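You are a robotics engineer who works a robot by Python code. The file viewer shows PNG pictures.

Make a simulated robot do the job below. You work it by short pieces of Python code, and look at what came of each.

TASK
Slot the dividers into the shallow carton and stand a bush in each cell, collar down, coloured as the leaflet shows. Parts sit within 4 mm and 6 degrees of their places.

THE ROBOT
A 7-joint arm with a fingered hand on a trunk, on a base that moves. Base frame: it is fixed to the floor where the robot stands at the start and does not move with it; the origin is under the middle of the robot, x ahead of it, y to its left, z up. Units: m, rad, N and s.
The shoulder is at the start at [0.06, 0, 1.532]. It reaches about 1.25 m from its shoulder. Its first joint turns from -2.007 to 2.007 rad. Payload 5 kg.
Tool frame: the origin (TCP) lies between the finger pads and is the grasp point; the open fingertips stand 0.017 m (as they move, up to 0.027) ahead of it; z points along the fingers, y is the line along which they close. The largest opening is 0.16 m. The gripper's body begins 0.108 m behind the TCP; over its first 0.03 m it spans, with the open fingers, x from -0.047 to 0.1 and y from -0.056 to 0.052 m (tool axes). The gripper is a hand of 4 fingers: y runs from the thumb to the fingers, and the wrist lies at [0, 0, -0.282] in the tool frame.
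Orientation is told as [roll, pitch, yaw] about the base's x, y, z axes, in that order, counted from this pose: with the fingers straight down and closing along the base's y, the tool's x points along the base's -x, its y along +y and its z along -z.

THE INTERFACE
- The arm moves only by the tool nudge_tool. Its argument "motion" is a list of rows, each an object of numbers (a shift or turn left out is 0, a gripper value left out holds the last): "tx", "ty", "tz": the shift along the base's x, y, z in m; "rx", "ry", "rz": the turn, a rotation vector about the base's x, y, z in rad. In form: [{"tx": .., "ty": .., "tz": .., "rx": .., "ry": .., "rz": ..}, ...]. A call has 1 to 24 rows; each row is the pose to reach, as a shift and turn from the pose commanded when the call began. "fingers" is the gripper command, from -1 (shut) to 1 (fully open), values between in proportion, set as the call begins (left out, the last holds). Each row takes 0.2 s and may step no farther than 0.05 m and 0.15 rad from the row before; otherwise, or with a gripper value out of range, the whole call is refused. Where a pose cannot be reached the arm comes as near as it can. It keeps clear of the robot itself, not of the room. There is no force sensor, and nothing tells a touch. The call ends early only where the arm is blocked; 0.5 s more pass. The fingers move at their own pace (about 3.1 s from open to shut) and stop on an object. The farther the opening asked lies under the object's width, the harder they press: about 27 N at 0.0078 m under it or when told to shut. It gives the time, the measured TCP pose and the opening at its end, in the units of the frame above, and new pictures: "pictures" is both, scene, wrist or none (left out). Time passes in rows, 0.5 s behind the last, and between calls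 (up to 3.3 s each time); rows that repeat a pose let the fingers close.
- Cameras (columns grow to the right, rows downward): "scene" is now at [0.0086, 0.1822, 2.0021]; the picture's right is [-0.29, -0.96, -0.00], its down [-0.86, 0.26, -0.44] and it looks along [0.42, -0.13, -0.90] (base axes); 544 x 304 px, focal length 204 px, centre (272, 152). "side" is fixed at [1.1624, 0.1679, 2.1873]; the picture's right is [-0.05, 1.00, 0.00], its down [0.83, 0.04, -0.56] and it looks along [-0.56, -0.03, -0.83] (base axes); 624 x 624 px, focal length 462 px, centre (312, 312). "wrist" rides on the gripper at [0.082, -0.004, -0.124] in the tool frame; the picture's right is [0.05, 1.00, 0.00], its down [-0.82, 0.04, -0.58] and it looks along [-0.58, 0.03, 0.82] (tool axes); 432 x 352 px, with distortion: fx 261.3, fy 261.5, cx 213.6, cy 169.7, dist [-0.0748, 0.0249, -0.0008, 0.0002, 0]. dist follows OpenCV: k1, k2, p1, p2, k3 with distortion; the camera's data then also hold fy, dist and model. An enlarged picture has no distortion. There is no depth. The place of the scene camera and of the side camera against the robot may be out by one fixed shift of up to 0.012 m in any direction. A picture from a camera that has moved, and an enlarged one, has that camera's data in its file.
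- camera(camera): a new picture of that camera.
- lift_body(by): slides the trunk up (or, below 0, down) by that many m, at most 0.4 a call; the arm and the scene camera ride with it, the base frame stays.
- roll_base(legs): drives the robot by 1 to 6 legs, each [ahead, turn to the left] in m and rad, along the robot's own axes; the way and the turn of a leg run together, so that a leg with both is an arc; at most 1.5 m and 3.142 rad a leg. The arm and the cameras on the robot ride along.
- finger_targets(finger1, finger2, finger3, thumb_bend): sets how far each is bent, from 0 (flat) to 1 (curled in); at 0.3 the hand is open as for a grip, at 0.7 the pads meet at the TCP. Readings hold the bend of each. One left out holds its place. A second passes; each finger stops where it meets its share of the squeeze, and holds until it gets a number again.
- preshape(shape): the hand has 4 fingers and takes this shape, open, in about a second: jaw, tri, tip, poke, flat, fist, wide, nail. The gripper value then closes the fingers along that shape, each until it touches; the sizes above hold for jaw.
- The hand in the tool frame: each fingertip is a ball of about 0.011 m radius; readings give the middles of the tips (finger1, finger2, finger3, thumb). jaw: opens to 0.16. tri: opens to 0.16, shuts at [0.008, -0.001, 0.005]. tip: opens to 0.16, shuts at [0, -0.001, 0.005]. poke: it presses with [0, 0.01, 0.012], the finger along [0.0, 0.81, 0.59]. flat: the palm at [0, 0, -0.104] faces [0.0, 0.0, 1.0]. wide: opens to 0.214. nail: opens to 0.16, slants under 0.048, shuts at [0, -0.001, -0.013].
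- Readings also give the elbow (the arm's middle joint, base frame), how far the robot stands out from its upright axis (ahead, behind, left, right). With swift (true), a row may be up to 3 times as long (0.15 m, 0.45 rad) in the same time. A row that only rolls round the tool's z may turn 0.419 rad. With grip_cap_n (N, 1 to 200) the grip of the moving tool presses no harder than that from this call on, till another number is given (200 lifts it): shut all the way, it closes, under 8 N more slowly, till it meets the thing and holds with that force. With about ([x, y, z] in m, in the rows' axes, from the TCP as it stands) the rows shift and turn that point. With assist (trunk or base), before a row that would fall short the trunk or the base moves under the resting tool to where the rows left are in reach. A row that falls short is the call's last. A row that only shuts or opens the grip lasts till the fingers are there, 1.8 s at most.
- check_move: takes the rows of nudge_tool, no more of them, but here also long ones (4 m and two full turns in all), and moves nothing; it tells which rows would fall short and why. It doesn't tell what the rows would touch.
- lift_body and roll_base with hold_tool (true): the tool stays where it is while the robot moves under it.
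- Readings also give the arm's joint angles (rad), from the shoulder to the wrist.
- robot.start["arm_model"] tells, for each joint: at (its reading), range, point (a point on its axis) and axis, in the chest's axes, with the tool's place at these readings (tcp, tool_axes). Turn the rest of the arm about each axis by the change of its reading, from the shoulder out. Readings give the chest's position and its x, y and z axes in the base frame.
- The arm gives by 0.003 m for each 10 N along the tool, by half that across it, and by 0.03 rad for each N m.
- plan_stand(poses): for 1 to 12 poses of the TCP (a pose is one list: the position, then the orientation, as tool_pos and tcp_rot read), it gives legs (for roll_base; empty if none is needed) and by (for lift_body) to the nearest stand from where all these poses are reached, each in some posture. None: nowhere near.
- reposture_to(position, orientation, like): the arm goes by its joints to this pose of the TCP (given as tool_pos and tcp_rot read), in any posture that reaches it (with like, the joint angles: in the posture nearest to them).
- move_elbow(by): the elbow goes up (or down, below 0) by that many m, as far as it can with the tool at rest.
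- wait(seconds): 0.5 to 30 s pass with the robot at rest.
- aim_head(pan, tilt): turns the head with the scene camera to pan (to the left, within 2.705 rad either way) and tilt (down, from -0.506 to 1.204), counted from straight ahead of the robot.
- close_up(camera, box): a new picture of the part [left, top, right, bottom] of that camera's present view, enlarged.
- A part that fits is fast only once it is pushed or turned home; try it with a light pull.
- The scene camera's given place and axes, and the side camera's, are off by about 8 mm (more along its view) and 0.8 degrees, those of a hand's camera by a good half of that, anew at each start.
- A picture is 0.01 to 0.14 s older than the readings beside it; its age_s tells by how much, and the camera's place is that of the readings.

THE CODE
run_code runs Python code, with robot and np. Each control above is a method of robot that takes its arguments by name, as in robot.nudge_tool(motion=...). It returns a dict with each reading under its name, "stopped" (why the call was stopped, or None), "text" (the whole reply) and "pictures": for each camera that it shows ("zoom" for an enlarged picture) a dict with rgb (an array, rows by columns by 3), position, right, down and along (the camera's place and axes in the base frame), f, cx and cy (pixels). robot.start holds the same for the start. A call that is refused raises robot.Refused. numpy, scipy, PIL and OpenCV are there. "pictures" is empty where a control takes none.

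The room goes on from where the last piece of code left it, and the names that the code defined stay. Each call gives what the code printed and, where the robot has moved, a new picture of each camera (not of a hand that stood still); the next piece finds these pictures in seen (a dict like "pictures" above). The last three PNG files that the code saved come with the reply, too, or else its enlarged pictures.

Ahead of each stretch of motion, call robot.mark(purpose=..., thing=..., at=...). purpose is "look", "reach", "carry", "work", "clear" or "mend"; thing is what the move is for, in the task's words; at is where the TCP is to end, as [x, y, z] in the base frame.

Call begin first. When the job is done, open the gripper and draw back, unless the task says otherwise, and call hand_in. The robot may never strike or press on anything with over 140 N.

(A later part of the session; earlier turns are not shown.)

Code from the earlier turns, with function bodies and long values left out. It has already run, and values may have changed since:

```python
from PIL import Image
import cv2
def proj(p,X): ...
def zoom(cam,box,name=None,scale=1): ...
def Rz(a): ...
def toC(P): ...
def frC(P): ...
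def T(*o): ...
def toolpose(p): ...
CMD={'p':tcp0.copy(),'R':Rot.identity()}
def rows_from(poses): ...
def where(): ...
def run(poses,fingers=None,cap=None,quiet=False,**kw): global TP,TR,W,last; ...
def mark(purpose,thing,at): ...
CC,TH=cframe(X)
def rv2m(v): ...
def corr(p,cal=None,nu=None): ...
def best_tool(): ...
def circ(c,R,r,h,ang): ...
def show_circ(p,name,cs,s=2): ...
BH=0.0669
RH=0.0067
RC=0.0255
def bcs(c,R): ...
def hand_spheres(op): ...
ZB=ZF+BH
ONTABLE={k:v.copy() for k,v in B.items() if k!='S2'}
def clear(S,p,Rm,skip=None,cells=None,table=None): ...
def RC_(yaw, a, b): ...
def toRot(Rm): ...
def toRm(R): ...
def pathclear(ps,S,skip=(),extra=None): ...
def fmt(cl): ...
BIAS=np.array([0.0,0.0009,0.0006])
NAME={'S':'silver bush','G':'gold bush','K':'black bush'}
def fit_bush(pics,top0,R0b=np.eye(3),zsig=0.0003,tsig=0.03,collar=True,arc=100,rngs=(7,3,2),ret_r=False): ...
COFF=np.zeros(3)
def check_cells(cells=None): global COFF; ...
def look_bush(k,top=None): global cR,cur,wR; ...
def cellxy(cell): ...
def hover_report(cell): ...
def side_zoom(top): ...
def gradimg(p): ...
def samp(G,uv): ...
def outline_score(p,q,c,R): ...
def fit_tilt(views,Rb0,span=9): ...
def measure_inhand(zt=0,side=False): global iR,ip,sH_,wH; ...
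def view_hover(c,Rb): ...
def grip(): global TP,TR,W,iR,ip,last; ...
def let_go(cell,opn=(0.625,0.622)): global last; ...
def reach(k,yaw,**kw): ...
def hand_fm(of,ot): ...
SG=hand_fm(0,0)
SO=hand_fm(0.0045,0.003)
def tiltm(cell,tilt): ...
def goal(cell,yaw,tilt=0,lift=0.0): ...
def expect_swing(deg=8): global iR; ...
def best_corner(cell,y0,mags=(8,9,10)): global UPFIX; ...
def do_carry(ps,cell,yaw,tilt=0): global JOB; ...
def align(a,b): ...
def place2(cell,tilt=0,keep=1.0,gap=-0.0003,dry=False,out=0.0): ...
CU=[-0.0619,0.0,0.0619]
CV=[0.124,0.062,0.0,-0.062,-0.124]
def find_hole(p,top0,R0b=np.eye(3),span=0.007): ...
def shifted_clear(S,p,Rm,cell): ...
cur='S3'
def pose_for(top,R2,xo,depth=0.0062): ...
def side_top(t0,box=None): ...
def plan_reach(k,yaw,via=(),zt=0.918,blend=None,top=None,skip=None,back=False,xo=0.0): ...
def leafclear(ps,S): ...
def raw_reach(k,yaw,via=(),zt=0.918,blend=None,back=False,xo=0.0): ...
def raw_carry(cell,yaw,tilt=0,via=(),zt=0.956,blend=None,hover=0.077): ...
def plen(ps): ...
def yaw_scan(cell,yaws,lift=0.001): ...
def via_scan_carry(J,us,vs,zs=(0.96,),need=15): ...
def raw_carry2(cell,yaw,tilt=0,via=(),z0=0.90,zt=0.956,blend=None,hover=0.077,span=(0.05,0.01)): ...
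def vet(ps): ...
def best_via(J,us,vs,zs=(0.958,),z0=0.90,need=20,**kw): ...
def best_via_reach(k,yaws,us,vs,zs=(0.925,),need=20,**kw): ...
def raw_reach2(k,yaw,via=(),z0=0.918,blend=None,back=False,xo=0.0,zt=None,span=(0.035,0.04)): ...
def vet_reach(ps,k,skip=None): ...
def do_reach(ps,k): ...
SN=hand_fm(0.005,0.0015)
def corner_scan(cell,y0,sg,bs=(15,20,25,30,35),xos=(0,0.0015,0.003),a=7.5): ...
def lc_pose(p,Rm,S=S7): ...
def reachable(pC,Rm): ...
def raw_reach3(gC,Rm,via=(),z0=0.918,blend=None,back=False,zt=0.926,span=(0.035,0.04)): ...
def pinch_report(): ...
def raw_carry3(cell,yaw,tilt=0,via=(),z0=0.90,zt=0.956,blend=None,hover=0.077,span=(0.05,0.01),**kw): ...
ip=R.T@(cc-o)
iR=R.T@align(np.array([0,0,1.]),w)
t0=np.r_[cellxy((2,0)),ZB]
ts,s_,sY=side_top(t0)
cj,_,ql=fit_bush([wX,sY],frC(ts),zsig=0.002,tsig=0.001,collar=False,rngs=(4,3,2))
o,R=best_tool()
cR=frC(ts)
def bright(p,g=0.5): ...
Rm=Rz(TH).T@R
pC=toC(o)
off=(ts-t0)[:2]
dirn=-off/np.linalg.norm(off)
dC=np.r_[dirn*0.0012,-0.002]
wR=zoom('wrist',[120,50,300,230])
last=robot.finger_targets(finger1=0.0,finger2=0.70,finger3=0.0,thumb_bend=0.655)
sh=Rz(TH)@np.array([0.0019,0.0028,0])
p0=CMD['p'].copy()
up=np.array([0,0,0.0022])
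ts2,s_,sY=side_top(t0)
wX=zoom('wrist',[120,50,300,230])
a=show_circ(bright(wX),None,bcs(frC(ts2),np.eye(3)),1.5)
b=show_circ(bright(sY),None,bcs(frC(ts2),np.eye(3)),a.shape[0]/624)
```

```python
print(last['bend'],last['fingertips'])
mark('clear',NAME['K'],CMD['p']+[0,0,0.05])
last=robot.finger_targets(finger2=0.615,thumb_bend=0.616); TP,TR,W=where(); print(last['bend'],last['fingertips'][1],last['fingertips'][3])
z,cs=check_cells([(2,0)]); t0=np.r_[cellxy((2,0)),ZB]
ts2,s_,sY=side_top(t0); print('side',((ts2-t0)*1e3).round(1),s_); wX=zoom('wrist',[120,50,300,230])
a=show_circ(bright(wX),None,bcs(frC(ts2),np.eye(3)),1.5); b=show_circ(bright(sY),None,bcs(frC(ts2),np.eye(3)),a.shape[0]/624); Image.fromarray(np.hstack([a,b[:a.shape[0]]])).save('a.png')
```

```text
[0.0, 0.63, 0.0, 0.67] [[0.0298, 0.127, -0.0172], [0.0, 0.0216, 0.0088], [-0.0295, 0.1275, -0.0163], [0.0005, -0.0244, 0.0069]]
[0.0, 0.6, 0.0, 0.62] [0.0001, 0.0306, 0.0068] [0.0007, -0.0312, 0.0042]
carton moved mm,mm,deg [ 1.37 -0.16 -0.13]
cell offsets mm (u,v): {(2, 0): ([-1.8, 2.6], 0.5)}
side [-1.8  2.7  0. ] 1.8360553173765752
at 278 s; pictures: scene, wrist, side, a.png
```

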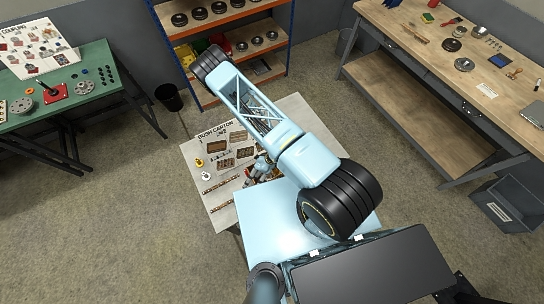

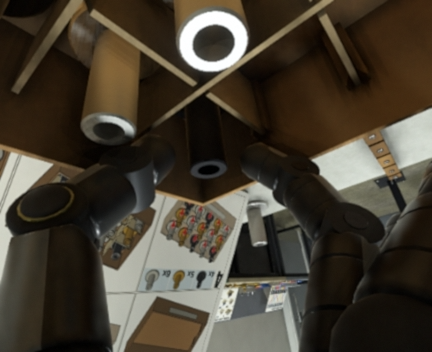

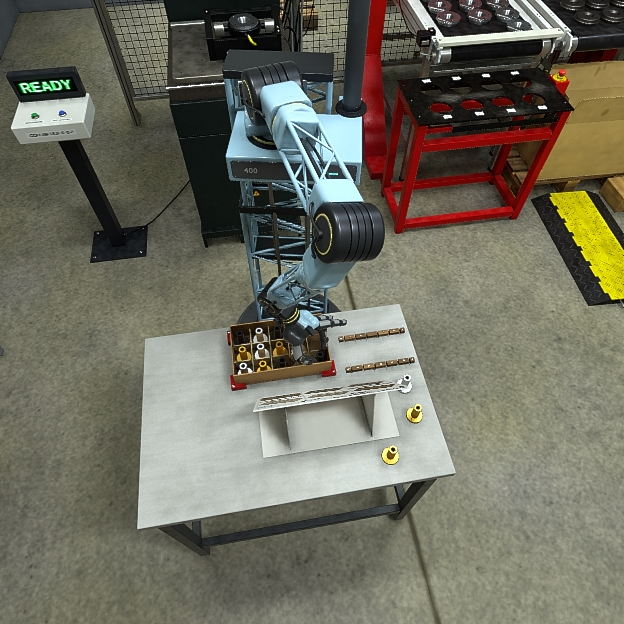

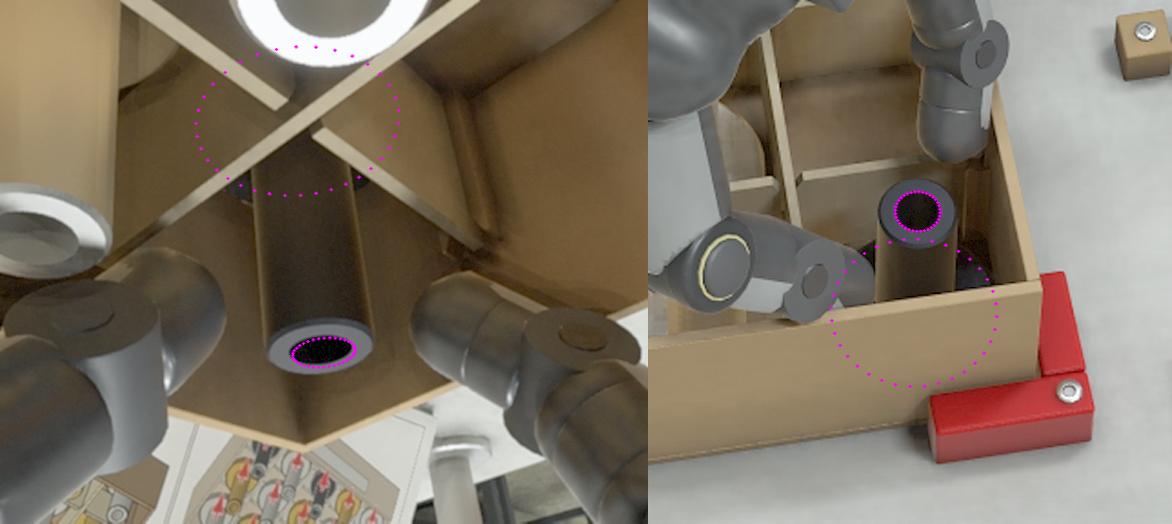

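```python
def stem_tilt(p,c,hs=(0.016,0.045),rs=0.0118,plot=None):
    q=corr(p); o,R=toolpose(p); yh=R[:,1]*[1,1,0]; yh/=np.linalg.norm(yh); g=cv2.GaussianBlur(np.log(p['rgb'].astype(np.float32)+4),(0,0),0.8)
    h=np.linspace(*hs,30); out=[]
    def sc(t,dy,r):
        a=np.array([0,0,1.])+yh*np.radians(t); P=c+yh*dy-a[None]*h[:,None]; d=P-q['position']; n=np.cross(d,a); n/=np.linalg.norm(n,axis=1)[:,None]; s=0
        for sg in(-1,1):
            v0=samp(g,proj(q,P+sg*n*(r-0.0004))); v1=samp(g,proj(q,P+sg*n*(r+0.0004))); s+=np.abs((v1-v0).mean(0)).sum()
        return s
    best=max((sc(t,dy,r),t,dy,r) for t in np.arange(-6,6.01,0.25) for dy in np.arange(-0.0015,0.00151,0.00025) for r in (0.0114,0.0118,0.0122))
    return best
import cv2
def wtop(p,t):
    t1,s=find_hole(p,frC(t)); c,_,ql=fit_bush([p],t1,zsig=0.00005,collar=False,rngs=(3,2)); return c
cw=wtop(wX,ts2); print(((toC(cw)-t0)*1e3).round(1),stem_tilt(wX,cw))
o,R=best_tool(); Rm=Rz(TH).T@R; print('tool',toC(o),'cmd',toC(CMD['p']),'y axis slope deg',np.degrees(np.arcsin(Rm[2,1])),'stem in tool',R.T@(frC(ts2)-o))
Image.fromarray(bright(wX,0.45)['rgb']).resize((1296,1047),Image.BICUBIC).save('a.png')
```

```text
[-2.2  1.2 -0. ] (np.float64(3.156935367718877), np.float64(0.25), np.float64(-0.0005), 0.0114)
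tool [0.0555 0.1174 0.8719] cmd [0.0574 0.118  0.8694] y axis slope deg 7.47639211688321 stem in tool [-0.0089  0.0017  0.0063]
at 278 s; pictures: a.png
```

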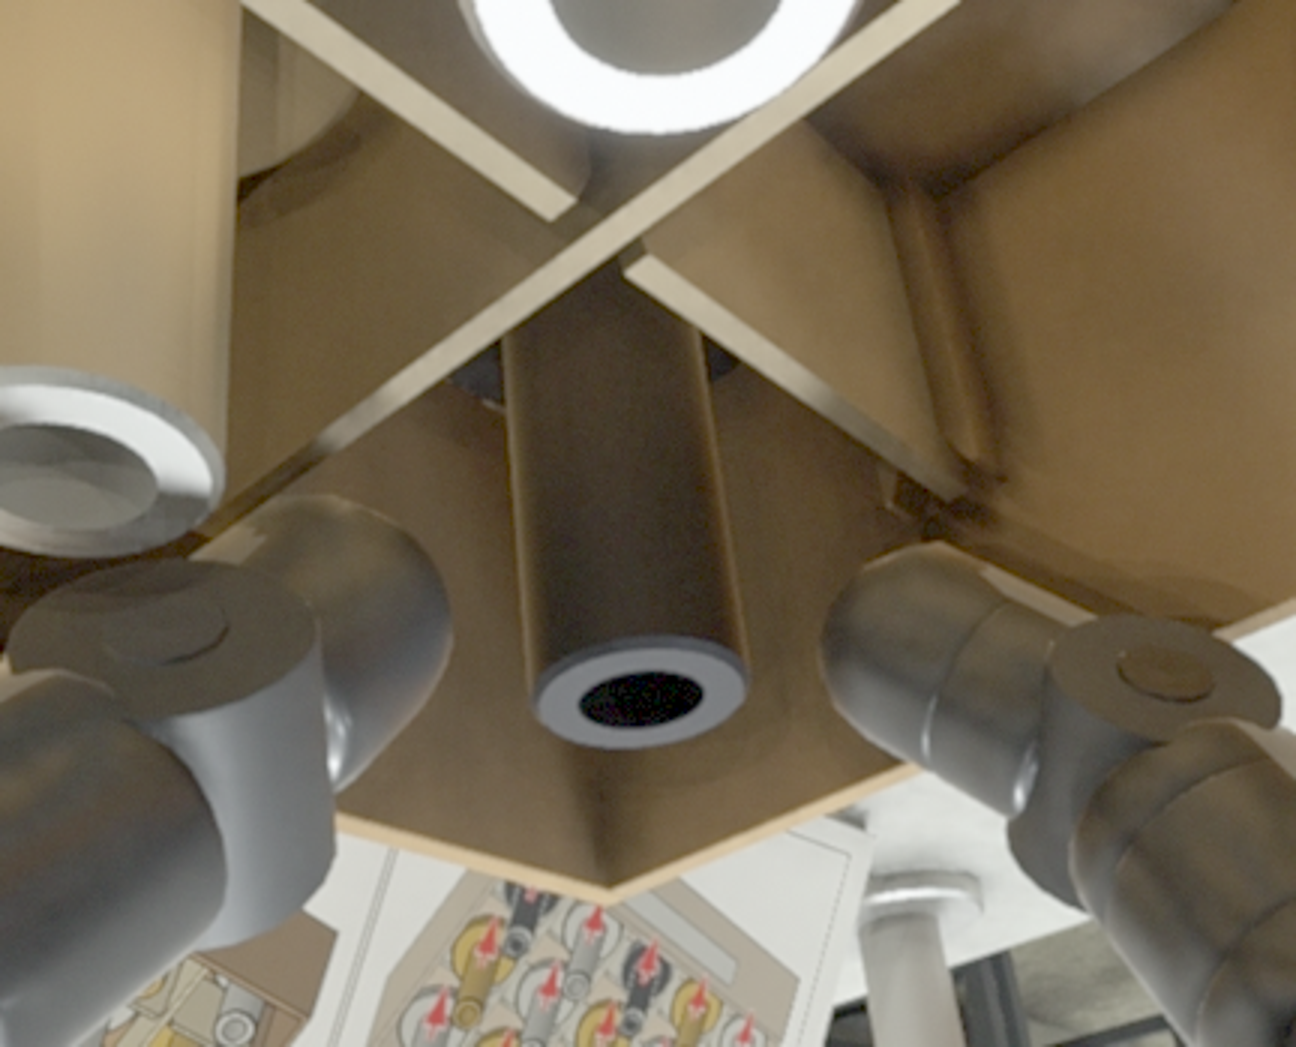

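```python
q=corr(wX)
def bp(px,z):
    d=q['along']+q['right']*(px[0]-q['cx'])/q['f']+q['down']*(px[1]-q['cy'])/q['f']; return toC(q['position']+d*(z-q['position'][2])/d[2])
def cw_(uv): return Rz(COFF[2])[:2,:2]@np.array(uv)+COFF[:2]
def P3(uv,z): return frC(np.r_[cw_(uv),z])
im=Image.fromarray(bright(wX,0.45)['rgb']).resize((1296,1047),Image.BICUBIC); from PIL import ImageDraw; dr=ImageDraw.Draw(im)
def line(a,b,col):
    P=proj(q,np.linspace(a,b,40))
    for x,y in (P+0.5)*3: dr.ellipse([x-2,y-2,x+2,y+2],fill=col)
line(P3((0.0913,0.1536),0.8754),P3((0.0913,0.09),0.8754),'red'); line(P3((0.0913,0.1536),0.8754),P3((0.03,0.1536),0.8754),'red')
line(P3((0.031,0.05),0.8485),P3((0.031,0.15),0.8485),'cyan'); line(P3((-0.01,0.0933),0.8485),P3((0.09,0.0933),0.8485),'cyan')
for x,y in (proj(q,circ(P3((0.0619,0.124),ZB),np.eye(3),RH,0,np.linspace(0,6.28,40)))+0.5)*3: dr.ellipse([x-2,y-2,x+2,y+2],fill='magenta')
im.save('a.png')
f3=lambda x,y:(x/3-0.5,y/3-0.5)
for n,px,z,uv in(('corner',f3(610,886),0.8754,(0.0913,0.1536)),('cross',f3(598,240),0.8485,(0.031,0.0933)),('hole',f3(641,699),ZB,(0.0619,0.124))):
    e=(bp(px,z)[:2]-cw_(uv))*1e3; print(n,e.round(1),'lateral %.1f radial %.1f'%(e@[-.707,.707],e@[.707,.707]))
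```

```text
corner [-0.8 -1.6] lateral -0.6 radial -1.7
cross [-0.1 -2.1] lateral -1.5 radial -1.5
hole [-2.6  0.5] lateral 2.2 radial -1.5
at 278 s; pictures: a.png
```

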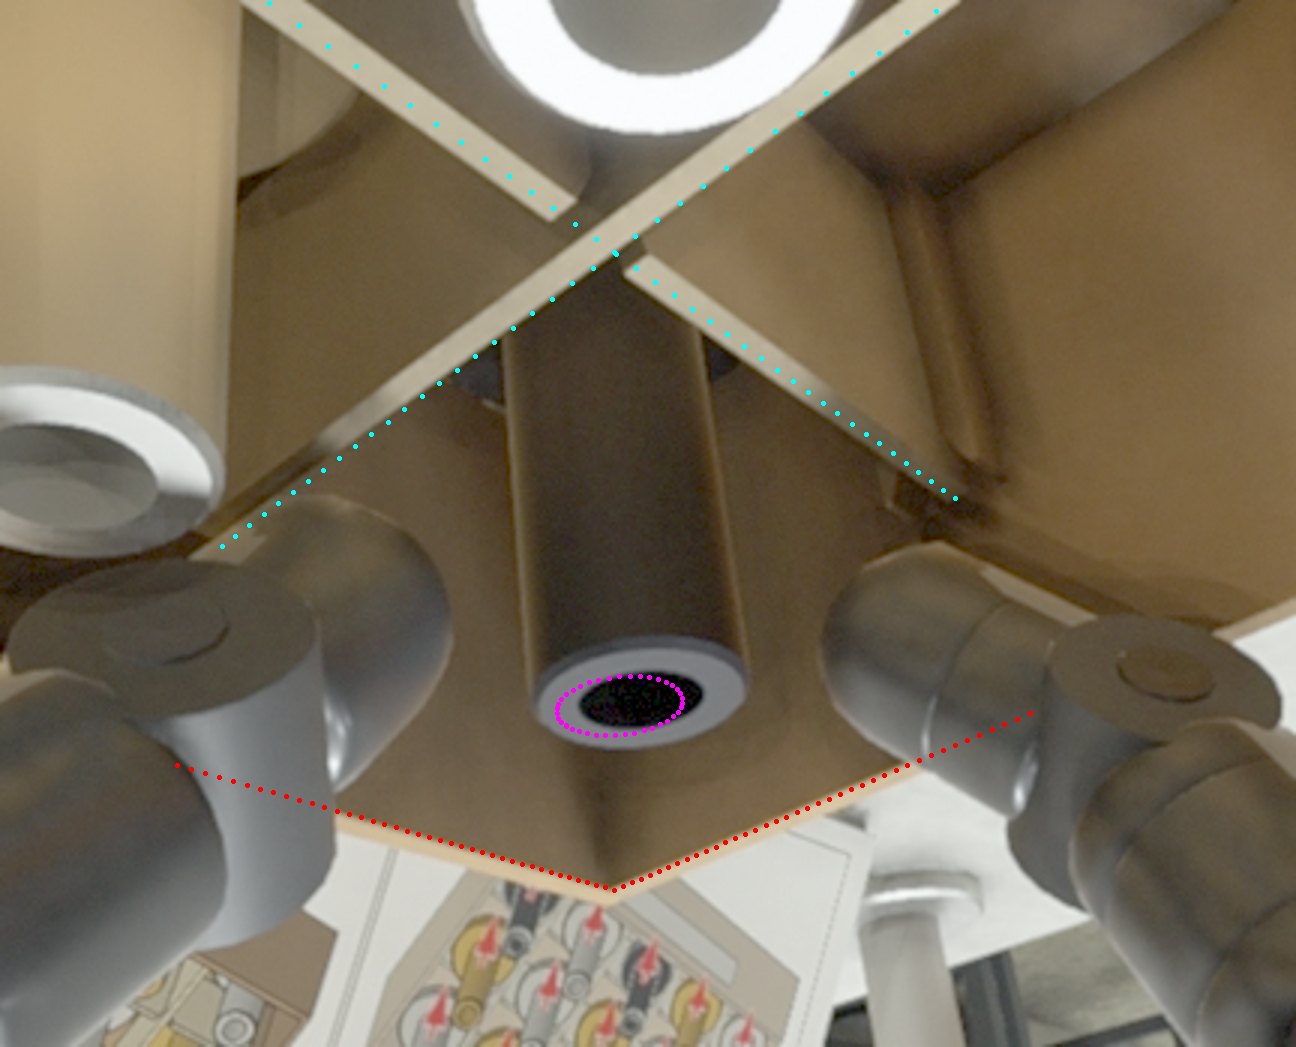

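```python
AB=(5,0); S8=hand_fm(0.011,0.008)
for yaw in (-70,-62,-55):
  for b in (0,6):
    R2=RC_(yaw,5,b); gC=pose_for(ONTABLE['S5'],R2,0,0.0072); res=[]
    for via in [[]]+[[(u,v,0.93)] for u in (0.04,0.08,0.12) for v in (0.3,0.36,0.40,0.44)]:
        ps=raw_reach3(gC,R2,via=via,back=True); res.append((round(leafclear(ps,S8)*1000),round(float(plen(ps)),3),len(ps),via))
    print(yaw,b,reachable(gC,R2)[:22],sorted([r for r in res if r[0]>=17],key=lambda r:r[1])[:2],max(res))
```

```text
-70 0 every row is in reach [(23, 0.403, 22, []), (25, 0.407, 22, [(0.12, 0.3, 0.93)])] (25, 0.538, 22, [(0.04, 0.44, 0.93)])
-70 6 every row is in reach [(24, 0.403, 22, []), (37, 0.408, 22, [(0.12, 0.3, 0.93)])] (37, 0.538, 22, [(0.04, 0.44, 0.93)])
-62 0 every row is in reach [(26, 0.402, 21, []), (26, 0.407, 21, [(0.12, 0.3, 0.93)])] (26, 0.538, 21, [(0.04, 0.44, 0.93)])
-62 6 every row is in reach [(27, 0.403, 21, []), (33, 0.407, 21, [(0.12, 0.3, 0.93)])] (33, 0.538, 21, [(0.04, 0.44, 0.93)])
-55 0 every row is in reach [(21, 0.402, 20, []), (21, 0.406, 20, [(0.12, 0.3, 0.93)])] (21, 0.537, 20, [(0.04, 0.44, 0.93)])
-55 6 every row is in reach [(29, 0.402, 20, []), (29, 0.406, 20, [(0.12, 0.3, 0.93)])] (29, 0.537, 20, [(0.04, 0.44, 0.93)])
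at 278 s; pictures: scene, wrist, side
```

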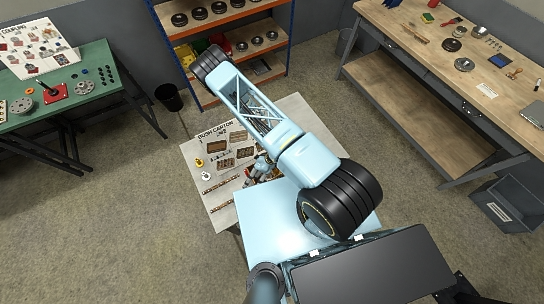

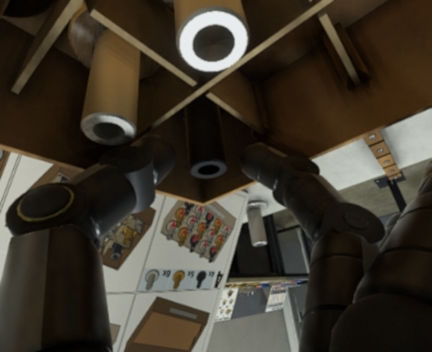

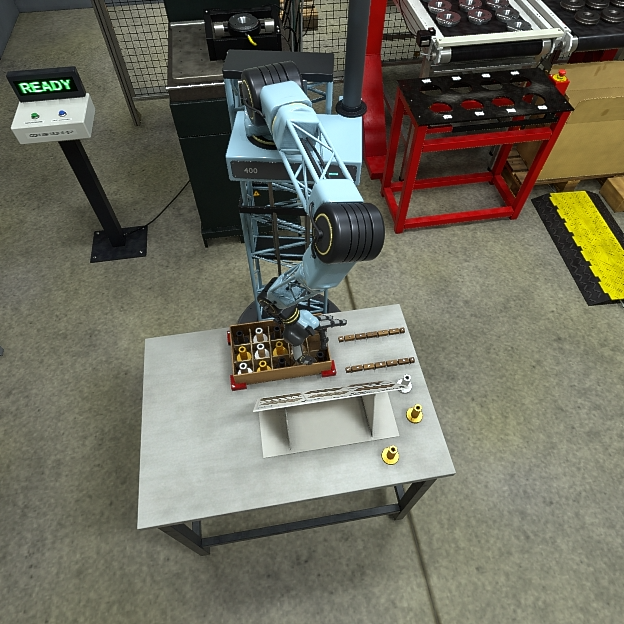

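```python
R2=RC_(-62,5,0); gC=pose_for(ONTABLE['S5'],R2,0,0.0072); ps=raw_reach3(gC,R2,back=True)
cl=pathclear(ps,S8,skip=('S5',(2,0))); print(len(ps),fmt(cl)); txt=robot.check_move(motion=rows_from(ps))['text'].split('\n')[0]; print(txt)
assert txt.startswith('every') and min(c[0] for c in cl[1:])>0.002
mark('reach',NAME['S'],ps[-1][0]); run(ps,quiet=True)
def after_reach(k):
    pin=look_bush(k); pinch_report(); print(last['fingertips'][1],last['fingertips'][3],'q',last['joint angles'])
    z,cs=check_cells(); a=show_circ(wR,None,bcs(cR,np.eye(3)),1.2); b=show_circ(z,None,cs,a.shape[0]/624); Image.fromarray(np.hstack([a,b[:a.shape[0]]])).save('a.png')
after_reach('S5')
```

```text
21 -2wa 3wa 15 21 20 20 21 27 41 57 44 35 28 27 31 38 40 35 31 27 23
every row is in reach
tool [0.1852 0.3829 0.864 ] cmd [0.1856 0.3829 0.8644] bush [0.186  0.3805 0.8652] was [0.1859 0.384  0.8652] score 0.65 fit 0.37 pinch offset (tool) [-0.0016 -0.0003  0.0015]
stem relative to the pinch: toward camera -1.6 mm, toward finger -0.1 mm, depth 7.0 mm
[-0.0005, 0.0283, 0.0074] [-0.0002, -0.0311, 0.0041] q [-0.791, 1.351, -0.016, 1.689, 0.55, 0.016, -0.476]
carton moved mm,mm,deg [ 1.22 -0.2  -0.08]
cell offsets mm (u,v): {(1, 3): ([-0.9, -0.0], 0.0), (0, 3): ([-0.6, 0.7], 0.1), (1, 4): ([0.4, 1.8], 0.1), (0, 4): ([-0.6, -2.3], 0.1), (2, 4): ([-0.1, -0.0], 0.2), (0, 2): ([0.9, -0.1], 0.1), (2, 3): ([1.5, 0.7], 0.3), (2, 2): ([0.1, 0.7], 0.1), (1, 1): ([0.4, 1.3], 0.1), (1, 2): ([0.8, -0.3], 0.1), (2, 1): ([0.8, 0.1], 0.1), (2, 0): ([-1.7, 2.6], 0.1)}
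at 282 s; pictures: scene, wrist, side, a.png
```

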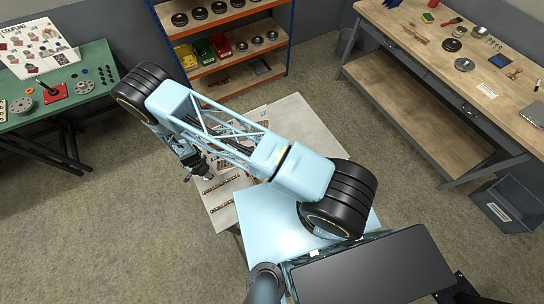

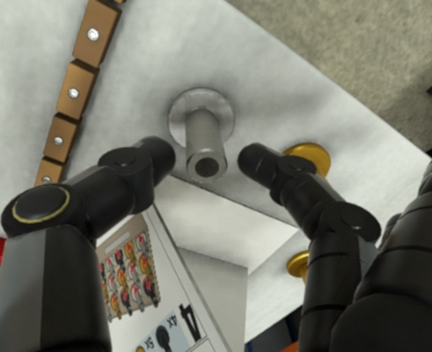

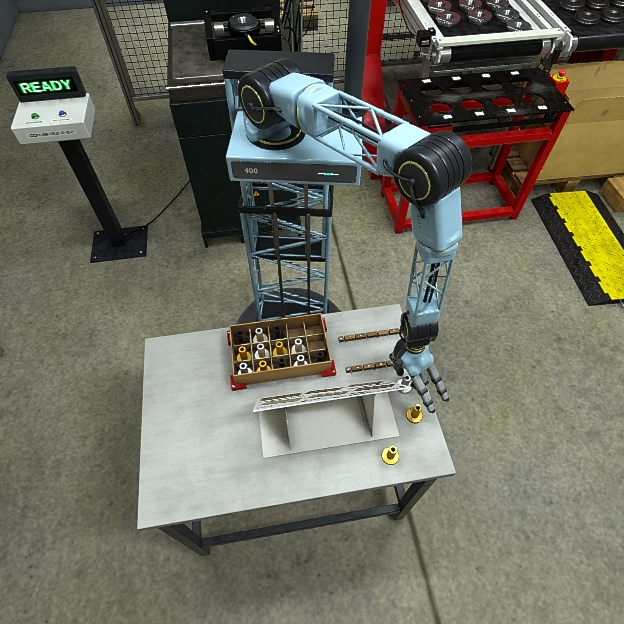

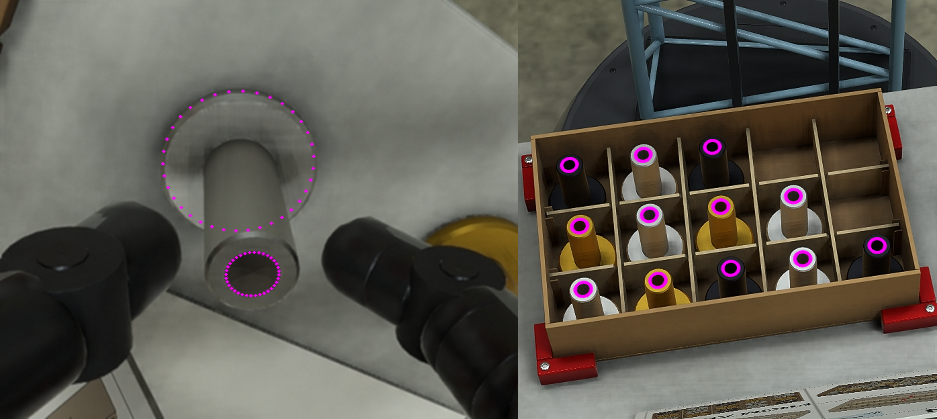

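```python
c,Rb=grip(); ip0=ip.copy(); iR0=iR.copy()
# the bush pivots in the pinch and keeps hanging upright while the hand leans
AB=(8,-25); UPFIX=1.0; PM=np.array([0,-0.0003,0.007])
Rold=RC_(0,8,0); Rnew=RC_(0,*AB); rel=Rold@(ip0+[0.0008,0.0012,0]-PM); ip=PM+Rnew.T@rel; iR=Rnew.T.copy(); print(ip,iR[:,2])
tab={k:v for k,v in ONTABLE.items() if k!=cur}
for b in (-22,-26,-30):
  for inb in (0,0.001,0.0015):
    row=[]
    for yaw in (-45,-43,-41,-39,-37):
        Rm=RC_(yaw,8,b); top=np.r_[CU[0]+inb*.707,CV[0]-inb*.707,ZB+0.0005]; ipb=PM+RC_(0,8,b).T@rel; pC=top-Rm@ipb
        row.append('%d: %.1f/%.1f'%(yaw,clear(SG,pC,Rm,(0,0),None,tab)[0]*1e3,clear(SN,pC,Rm,(0,0),None,tab)[0]*1e3))
    print(b,inb,row)
```

```text
grip: tips [-0.0006, 0.0178, 0.0081] [0.0007, -0.0237, 0.0036] bend [0.0, 0.65, 0.0, 0.65] in hand [-0.001  -0.0006  0.0001] tilt deg [-0.5  0.7] score 0.74
[0.0027 0.0005 0.0006] [ 0.4226  0.1261 -0.8975]
-22 0 ['-45: -2.8/-3.9', '-43: -1.9/-3.0', '-41: -0.9/-2.0', '-39: 0.1/-1.2', '-37: 1.1/-1.7']
-22 0.001 ['-45: -2.1/-3.2', '-43: -1.2/-2.3', '-41: -0.2/-1.3', '-39: 0.8/-0.5', '-37: 1.4/-1.0']
-22 0.0015 ['-45: -1.8/-2.9', '-43: -0.8/-1.9', '-41: 0.1/-0.9', '-39: 1.1/-0.1', '-37: 1.5/-0.7']
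-26 0 ['-45: -2.2/-3.4', '-43: -1.3/-2.4', '-41: -0.3/-1.4', '-39: 0.7/-1.3', '-37: 1.7/-1.8']
-26 0.001 ['-45: -1.5/-2.7', '-43: -0.6/-1.7', '-41: 0.4/-0.7', '-39: 1.4/-0.6', '-37: 2.2/-1.1']
-26 0.0015 ['-45: -1.2/-2.3', '-43: -0.2/-1.3', '-41: 0.8/-0.3', '-39: 1.8/-0.3', '-37: 2.4/-0.8']
-30 0 ['-45: -1.7/-2.8', '-43: -0.7/-1.8', '-41: 0.3/-0.9', '-39: 1.3/-1.4', '-37: 1.8/-1.9']
-30 0.001 ['-45: -1.0/-2.1', '-43: 0.0/-1.1', '-41: 1.0/-0.2', '-39: 2.0/-0.7', '-37: 2.5/-1.2']
-30 0.0015 ['-45: -0.6/-1.8', '-43: 0.4/-0.7', '-41: 1.4/0.2', '-39: 2.4/-0.4', '-37: 2.9/-0.9']
at 283 s; pictures: scene, wrist, side, 609_zoom.png
```

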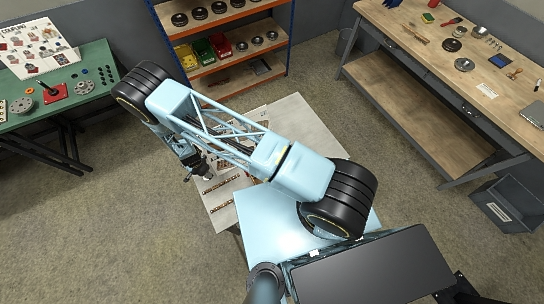

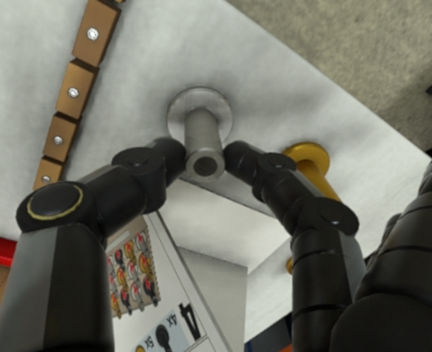

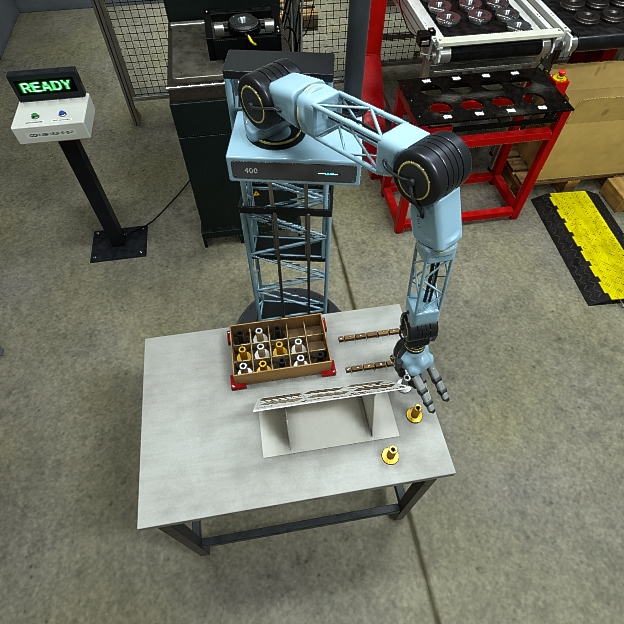

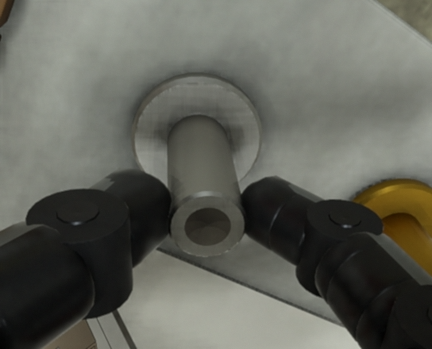

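```python
AB=(8,-28); Rnew=RC_(0,*AB); ip=PM+Rnew.T@rel; iR=Rnew.T.copy()
J=((0,0),-38.5,0)
ps=raw_carry3(*J,z0=0.956,zt=0.962,hover=0.081,span=(0.13,0.02),blend=[(0.04,0.04),(0.04,0.012)])
cl=pathclear(ps,hand_spheres(0),skip=(cur,)); print(len(ps),fmt(cl),'leaflet',leafclear(ps,hand_spheres(0)))
txt=robot.check_move(motion=rows_from(ps))['text'].split('\n')[0]; print(txt); print([np.round(toC(p),3).tolist() for p,_ in ps])
assert txt.startswith('every') and min(c[0] for c in cl)>0.015
JOB=J; mark('carry',NAME['S'],frC(goal(*J)[0])); run(ps,quiet=True)
print(last['fingertips'][1],last['fingertips'][3],last['bend'])
wH=zoom('wrist',[120,60,300,240]); o,R=toolpose(wH); show_circ(wH,'a.png',bcs(o+R@ip,R@iR),1.5)
```

```text
15 27 33 41 39 23 12 11le 33 57 69 67 70 69 64 58 leaflet 0.010518052955074656
every row is in reach
[[0.186, 0.383, 0.874], [0.186, 0.383, 0.891], [0.186, 0.383, 0.917], [0.175, 0.371, 0.951], [0.147, 0.342, 0.957], [0.119, 0.312, 0.958], [0.091, 0.281, 0.958], [0.063, 0.251, 0.959], [0.035, 0.221, 0.96], [0.006, 0.19, 0.96], [-0.02, 0.162, 0.961], [-0.038, 0.143, 0.961], [-0.049, 0.13, 0.96], [-0.056, 0.123, 0.956], [-0.059, 0.121, 0.95]]
Traceback (most recent call last):
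  File "code155", line 6, in <module>
    assert txt.startswith('every') and min(c[0] for c in cl)>0.015
           ^^^^^^^^^^^^^^^^^^^^^^^^^^^^^^^^^^^^^^^^^^^^^^^^^^^^^^^
AssertionError
at 283 s; pictures: scene, wrist, side
```

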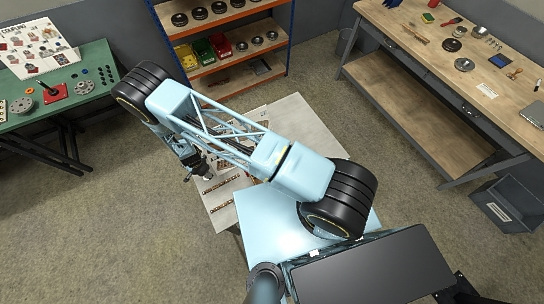

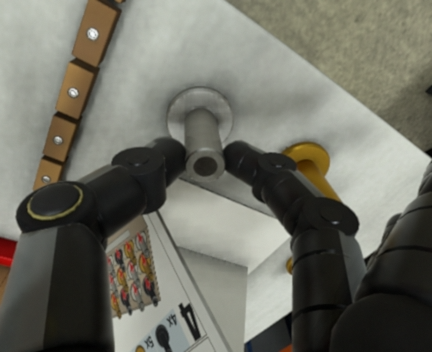

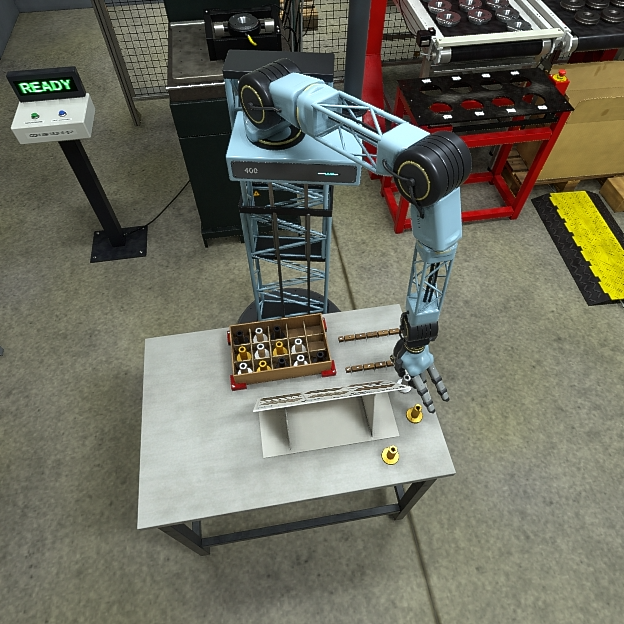

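```python
ps=raw_carry3(*J,via=[(0.085,0.32,0.96)],z0=0.94,zt=0.962,hover=0.081,span=(0.13,0.02),blend=[(0.04,0.04),(0.08,0.08),(0.04,0.012)])
cl=pathclear(ps,hand_spheres(0),skip=(cur,)); print(len(ps),fmt(cl),'leaflet',leafclear(ps,hand_spheres(0)))
txt=robot.check_move(motion=rows_from(ps))['text'].split('\n')[0]; print(txt)
assert txt.startswith('every') and min(c[0] for c in cl)>0.018
JOB=J; mark('carry',NAME['S'],frC(goal(*J)[0])); run(ps,quiet=True)
print(last['fingertips'][1],last['fingertips'][3],last['bend'])
wH=zoom('wrist',[120,60,300,240]); o,R=toolpose(wH); _=show_circ(wH,'a.png',bcs(o+R@ip,R@iR),1.5)
```

```text
15 27 33 40 39 33 31 32 51 74 71 68 70 69 64 58 leaflet 0.028952799531033788
every row is in reach
[-0.0007, 0.0192, 0.009] [0.0, -0.0223, 0.0037] [0.0, 0.65, 0.0, 0.65]
at 287 s; pictures: scene, wrist, side, a.png
```

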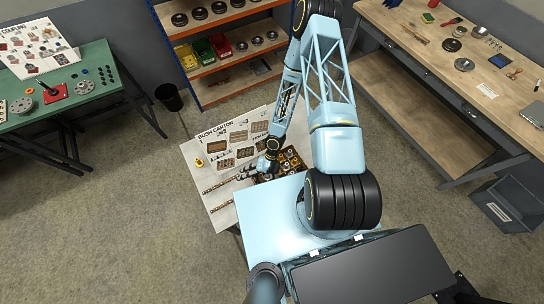

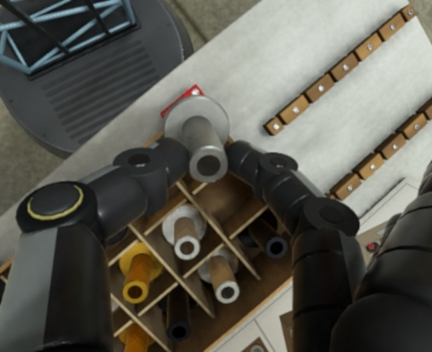

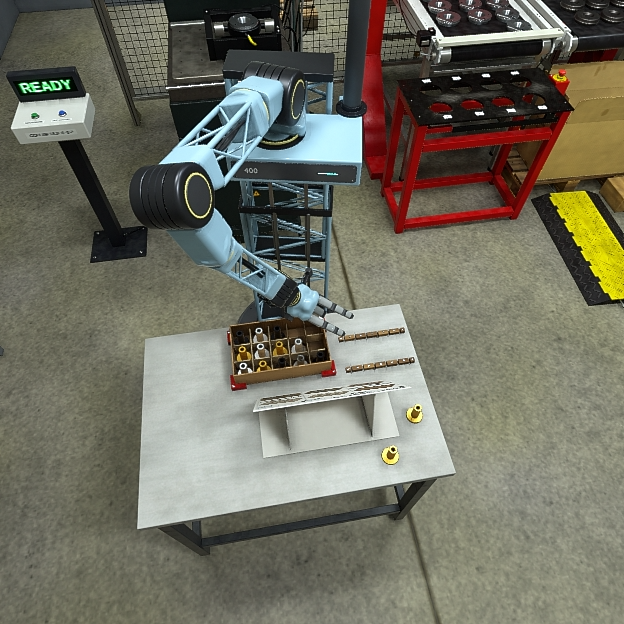

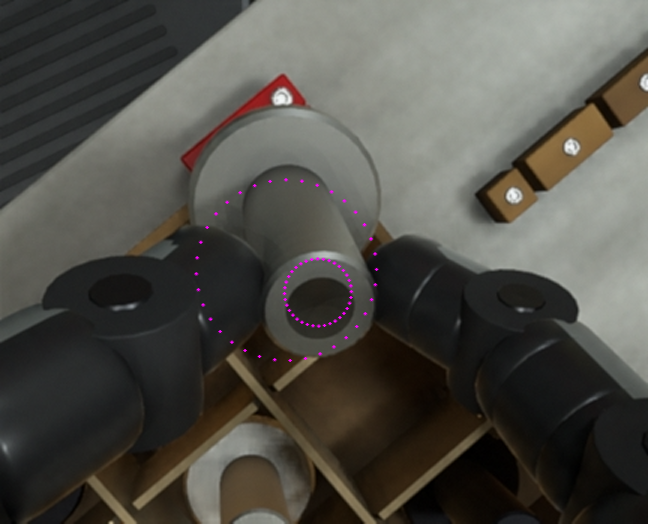

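```python
o,R=toolpose(wH); t1,s=find_hole(wH,o+R@ip0,R@iR0,span=0.006); print(s)
c,_,ql=fit_bush([wH],t1,R0b=R@iR0,zsig=0.00005,tsig=0.001,collar=False,rngs=(3,2))
Rb,sc=fit_tilt([(wH,c,1)],R@iR0,span=12); w=Rz(TH).T@Rb[:,2]
print('in hand',R.T@(c-o),'tilt',np.degrees(np.arcsin(w[:2])).round(1),np.degrees(np.arccos(w[2])).round(1),'score',sc)
base=toC(c-Rb[:,2]*BH); print('top',toC(c),'base',base,'lowest',base[2]-RC*np.hypot(*w[:2]))
sY=side_zoom(c)
a=show_circ(wH,None,bcs(c,Rb),1.5); b=show_circ(sY,None,bcs(c,Rb),a.shape[0]/624); Image.fromarray(np.hstack([a,b[:a.shape[0]]])).save('a.png')
print(last['time'] if 'time' in last else last.keys(), wH.get('age_s'))
```

```text
0.72920478800295
in hand [-0.0003  0.0011  0.    ] tilt [ 16.4 -12.5] 20.9 score 0.7381513490498123
top [-0.0587  0.1221  0.9504] base [-0.0776  0.1366  0.8879] lowest 0.878817444756107
287.0 0.04
at 287 s; pictures: a.png
```

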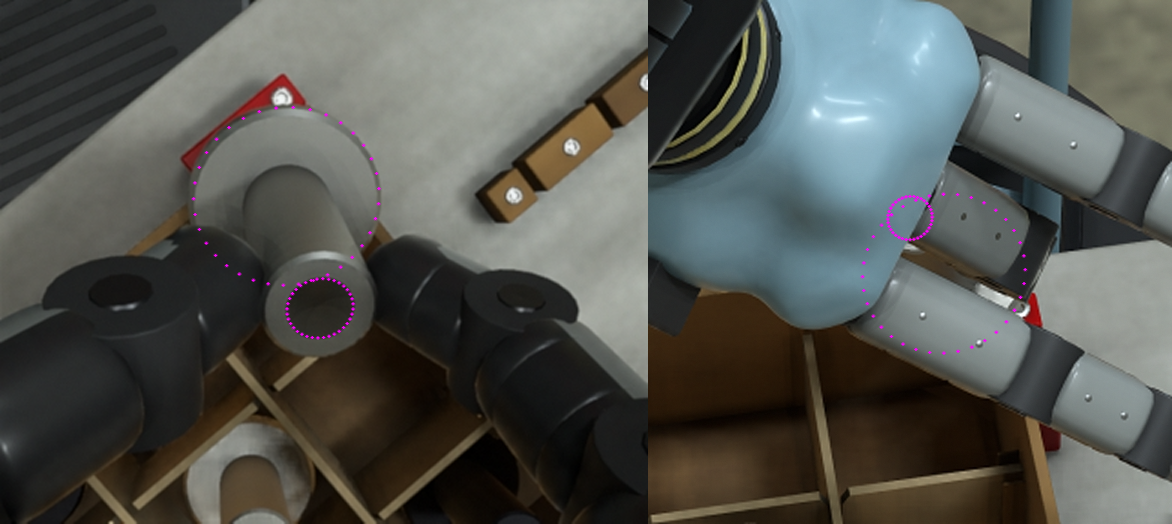

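```python
ip=R.T@(c-o); iR=R.T@Rb
def creep(Rm,a,dt,tau):
    w=Rm@a; y=Rm[:,1]; e=np.cross(y,[0,0,1.]); e/=np.linalg.norm(e); return Rm.T@rv2m(-y*np.arcsin(w@e)*dt/tau)@w
def swing_plan(cell,w1,zb,fr,tau,inb=0.0):
    o,R=best_tool(); bias=0.6*(o-CMD['p'])+0.4*Rz(TH)@BIAS; Rm=toRm(CMD['R']); a=iR[:,2].copy(); Pn=ip-a*0.007; LL=BH-0.007
    w0=Rm@a; b0=toC(CMD['p']+bias)+Rm@(Pn-a*LL); din=-np.sign([CU[cell[0]],CV[cell[1]]])*0.707
    b1=np.r_[cellxy(cell)+din*inb,zb]; a=creep(Rm,a,0.35,tau); ps=[]
    for f in fr:
        a=creep(Rm,a,0.2,tau); wd=w0+(w1-w0)*f; wd/=np.linalg.norm(wd); Rm=align(Rm@a,wd)@Rm; b=b0+(b1-b0)*f; pC=b-Rm@(Pn-a*LL); ps.append((frC(pC)-bias,toRot(Rm)))
        print('tcp',pC.round(4),'lowest %.4f'%(b[2]-RC*np.hypot(*wd[:2])),'lean %.1f'%np.degrees(np.arccos(-Rm[2,2])))
    return ps,a
w1=tiltm((0,0),(4,0))[:,2]
ps,a_pred=swing_plan((0,0),w1,0.8754+0.0045+0.0018,[0.3,0.7,1.0],4.5)
a_before=iR[:,2].copy(); mark('carry',NAME['S'],frC(np.r_[cellxy((0,0)),0.87])); t_before=last['time']
run(ps,quiet=True); c,Rb,sc=measure_inhand(0); print('score',sc,'dt',last['time']-t_before); hover_report((0,0))
print('crept deg',np.degrees(np.arccos(a_before@iR[:,2])).round(1),'predicted',np.degrees(np.arccos(a_before@a_pred)).round(1))
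_=show_circ(wH,'a.png',bcs(c,Rb),1.5)
```

```text
tcp [-0.0586  0.1211  0.9504] lowest 0.8791 lean 26.6
tcp [-0.0581  0.1203  0.9496] lowest 0.8796 lean 21.0
tcp [-0.0578  0.1197  0.9483] lowest 0.8799 lean 17.0
score 0.8387650088050415 dt 1.1999999999999886
in hand [-0.0002  0.0011  0.0001] base [-0.0645  0.1283  0.8827] off mm [-4.   4.4] tilt [ 7.1 -5.5] bend [0.0, 0.65, 0.0, 0.65] q [-0.169, 1.265, -0.01, 2.375, -0.668, -0.469, -0.339]
crept deg 1.6 predicted 3.6
at 288 s; pictures: scene, wrist, side, a.png
```

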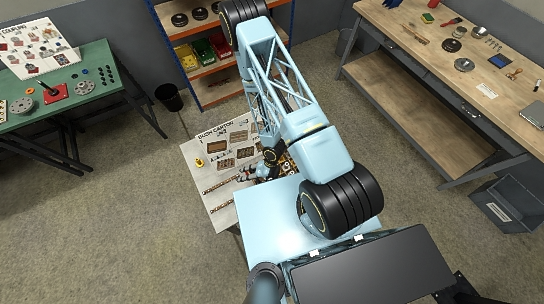

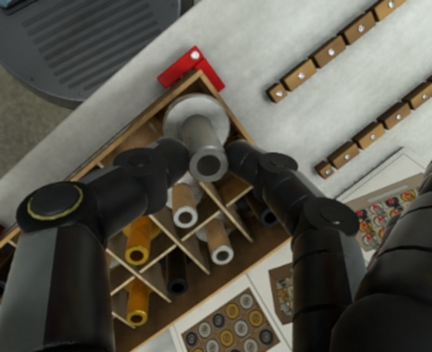

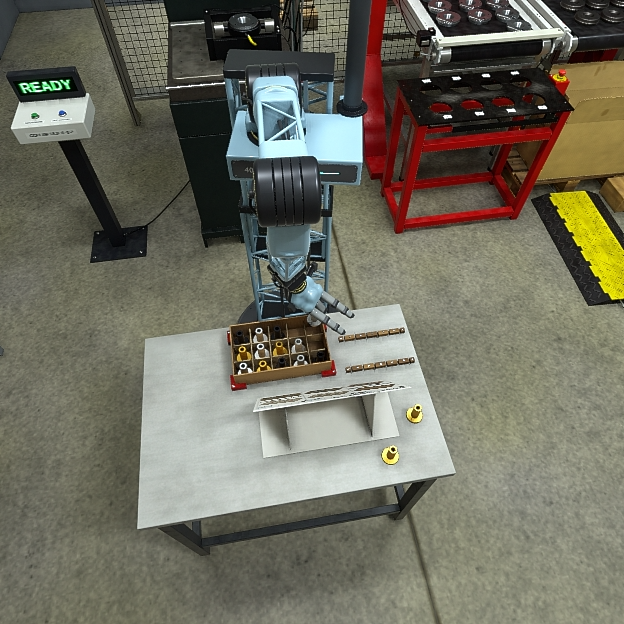

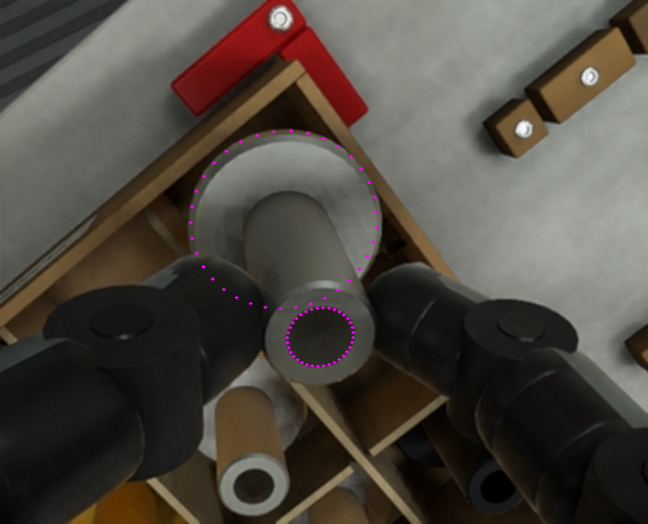

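```python
o,R=best_tool(); ow,Rw=toolpose(wH)
for n,Rx in(('cmd',toRm(CMD['R'])),('best',Rz(TH).T@R),('wrist',Rz(TH).T@Rw)):
    print(n,'z axis lean',np.degrees(np.arcsin(-Rx[:2,2])).round(1),'bush',np.degrees(np.arcsin((Rx@iR[:,2])[:2])).round(1))
print('axis in tool before',a_before,'now',iR[:,2],'tool',toC(o),toC(ow),'cmd',toC(CMD['p']))
def overlay_cell(p,cell,cs,name='a.png',g=0.7,sc=3):
    q=corr(p); im=Image.fromarray(bright(p,g)['rgb']); im=im.resize((im.width*sc,im.height*sc),Image.BICUBIC); dr=ImageDraw.Draw(im)
    def pts(P,col):
        for x,y in (proj(q,P)+0.5)*sc: dr.ellipse([x-1.5,y-1.5,x+1.5,y+1.5],fill=col)
    su,sv=np.sign(CU[cell[0]]) or 1,np.sign(CV[cell[1]]) or 1
    pts(np.linspace(P3((su*0.0913,sv*0.1536),0.8754),P3((su*0.0913,0),0.8754),80),'red'); pts(np.linspace(P3((su*0.0913,sv*0.1536),0.8754),P3((0,sv*0.1536),0.8754),50),'red')
    pts(np.linspace(P3((su*0.031,0),0.8485),P3((su*0.031,sv*0.15),0.8485),70),'cyan'); pts(np.linspace(P3((0,sv*0.093),0.8485),P3((su*0.09,sv*0.093),0.8485),45),'cyan')
    an=np.linspace(0,6.28,60)
    for c_,R_,r_,h_ in cs: pts(circ(c_,R_,r_,h_,an),'magenta')
    im.save(name)
overlay_cell(wH,(0,0),bcs(c,Rb))
```

```text
cmd z axis lean [  5.7 -16. ] bush [ 7.1 -5.4]
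best z axis lean [  5.7 -16.1] bush [ 7.2 -5.5]
wrist z axis lean [  5.7 -15.9] bush [ 7.2 -5.4]
axis in tool before [ 0.1224  0.1439 -0.982 ] now [ 0.0982  0.1563 -0.9828] tool [-0.057   0.1212  0.9487] [-0.0571  0.1198  0.949 ] cmd [-0.057   0.1183  0.9479]
at 288 s; pictures: a.png
```

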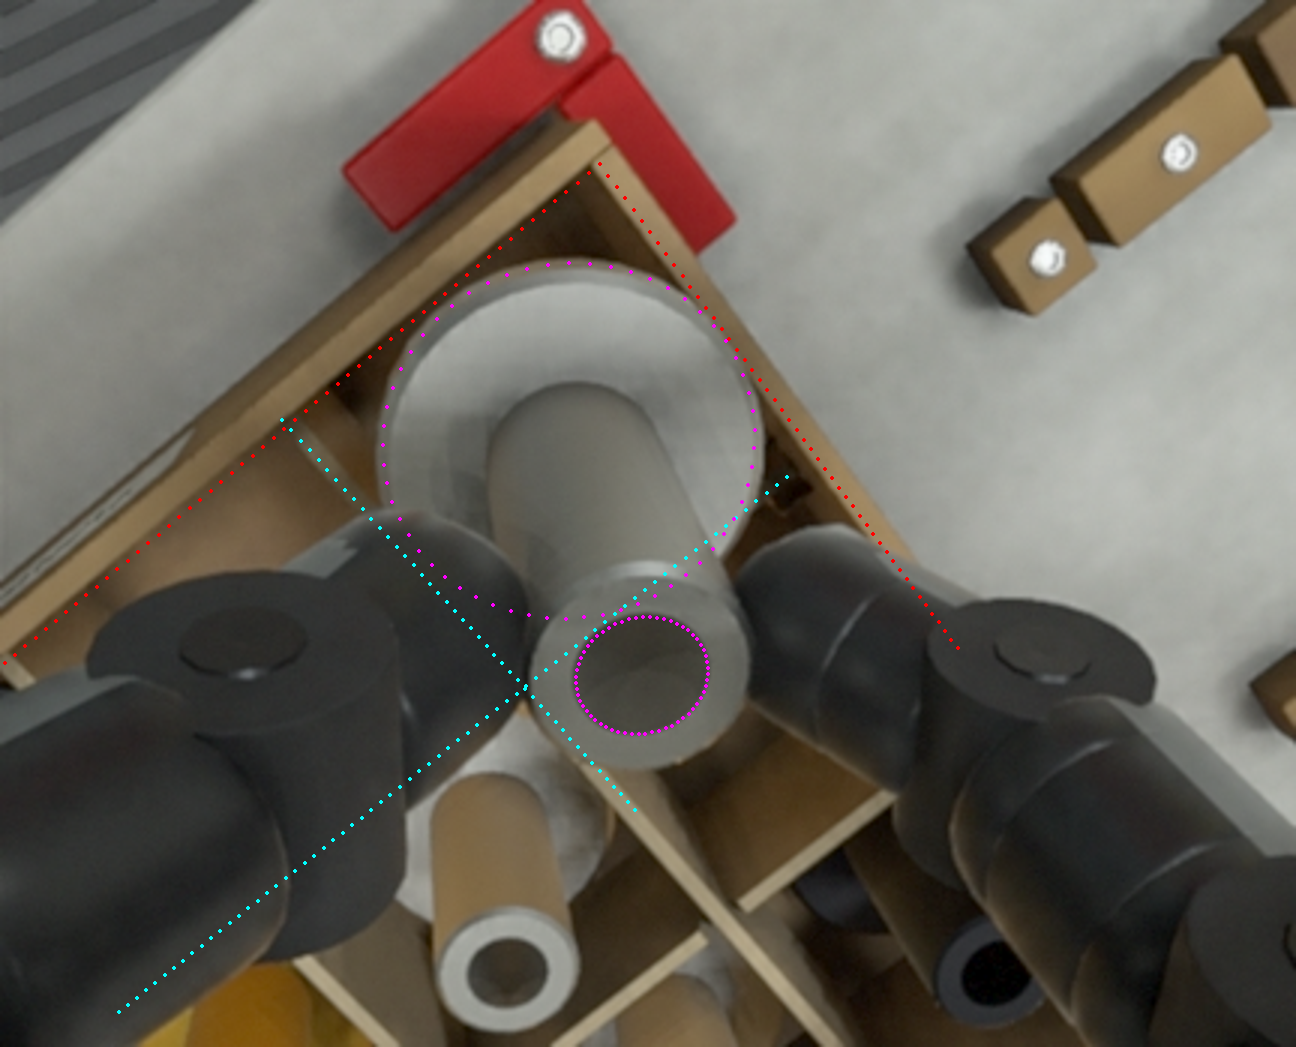

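```python
TAU=60.0
for t in ((5,0),(6,0),(6,8),(6,-8),(7,0)): print(t); place2((0,0),t,dry=True,gap=0.0002,out=-0.0003)
```

```text
(5, 0)
hand clearance 21 11wa 8wa 5wa 2wa 1wa open (np.float64(-0.000398099051264576), 'wall') hand lean deg 14.5
(6, 0)
hand clearance 21 12wa 8wa 6wa 2wa 1wa open (np.float64(0.0004489255381783647), 'wall') hand lean deg 15.3
(6, 8)
hand clearance 21 12wa 8wa 6wa 3wa 2wa open (np.float64(0.0012955794170869464), 'wall') hand lean deg 14.8
(6, -8)
hand clearance 21 11wa 8wa 5wa 2wa 0wa open (np.float64(-0.00038340731526286084), 'wall') hand lean deg 15.7
(7, 0)
hand clearance 21 12wa 8wa 6wa 3wa 2wa open (np.float64(0.00110506334302473), 'wall') hand lean deg 16.1
at 288 s; pictures: none, as the robot has not moved
```

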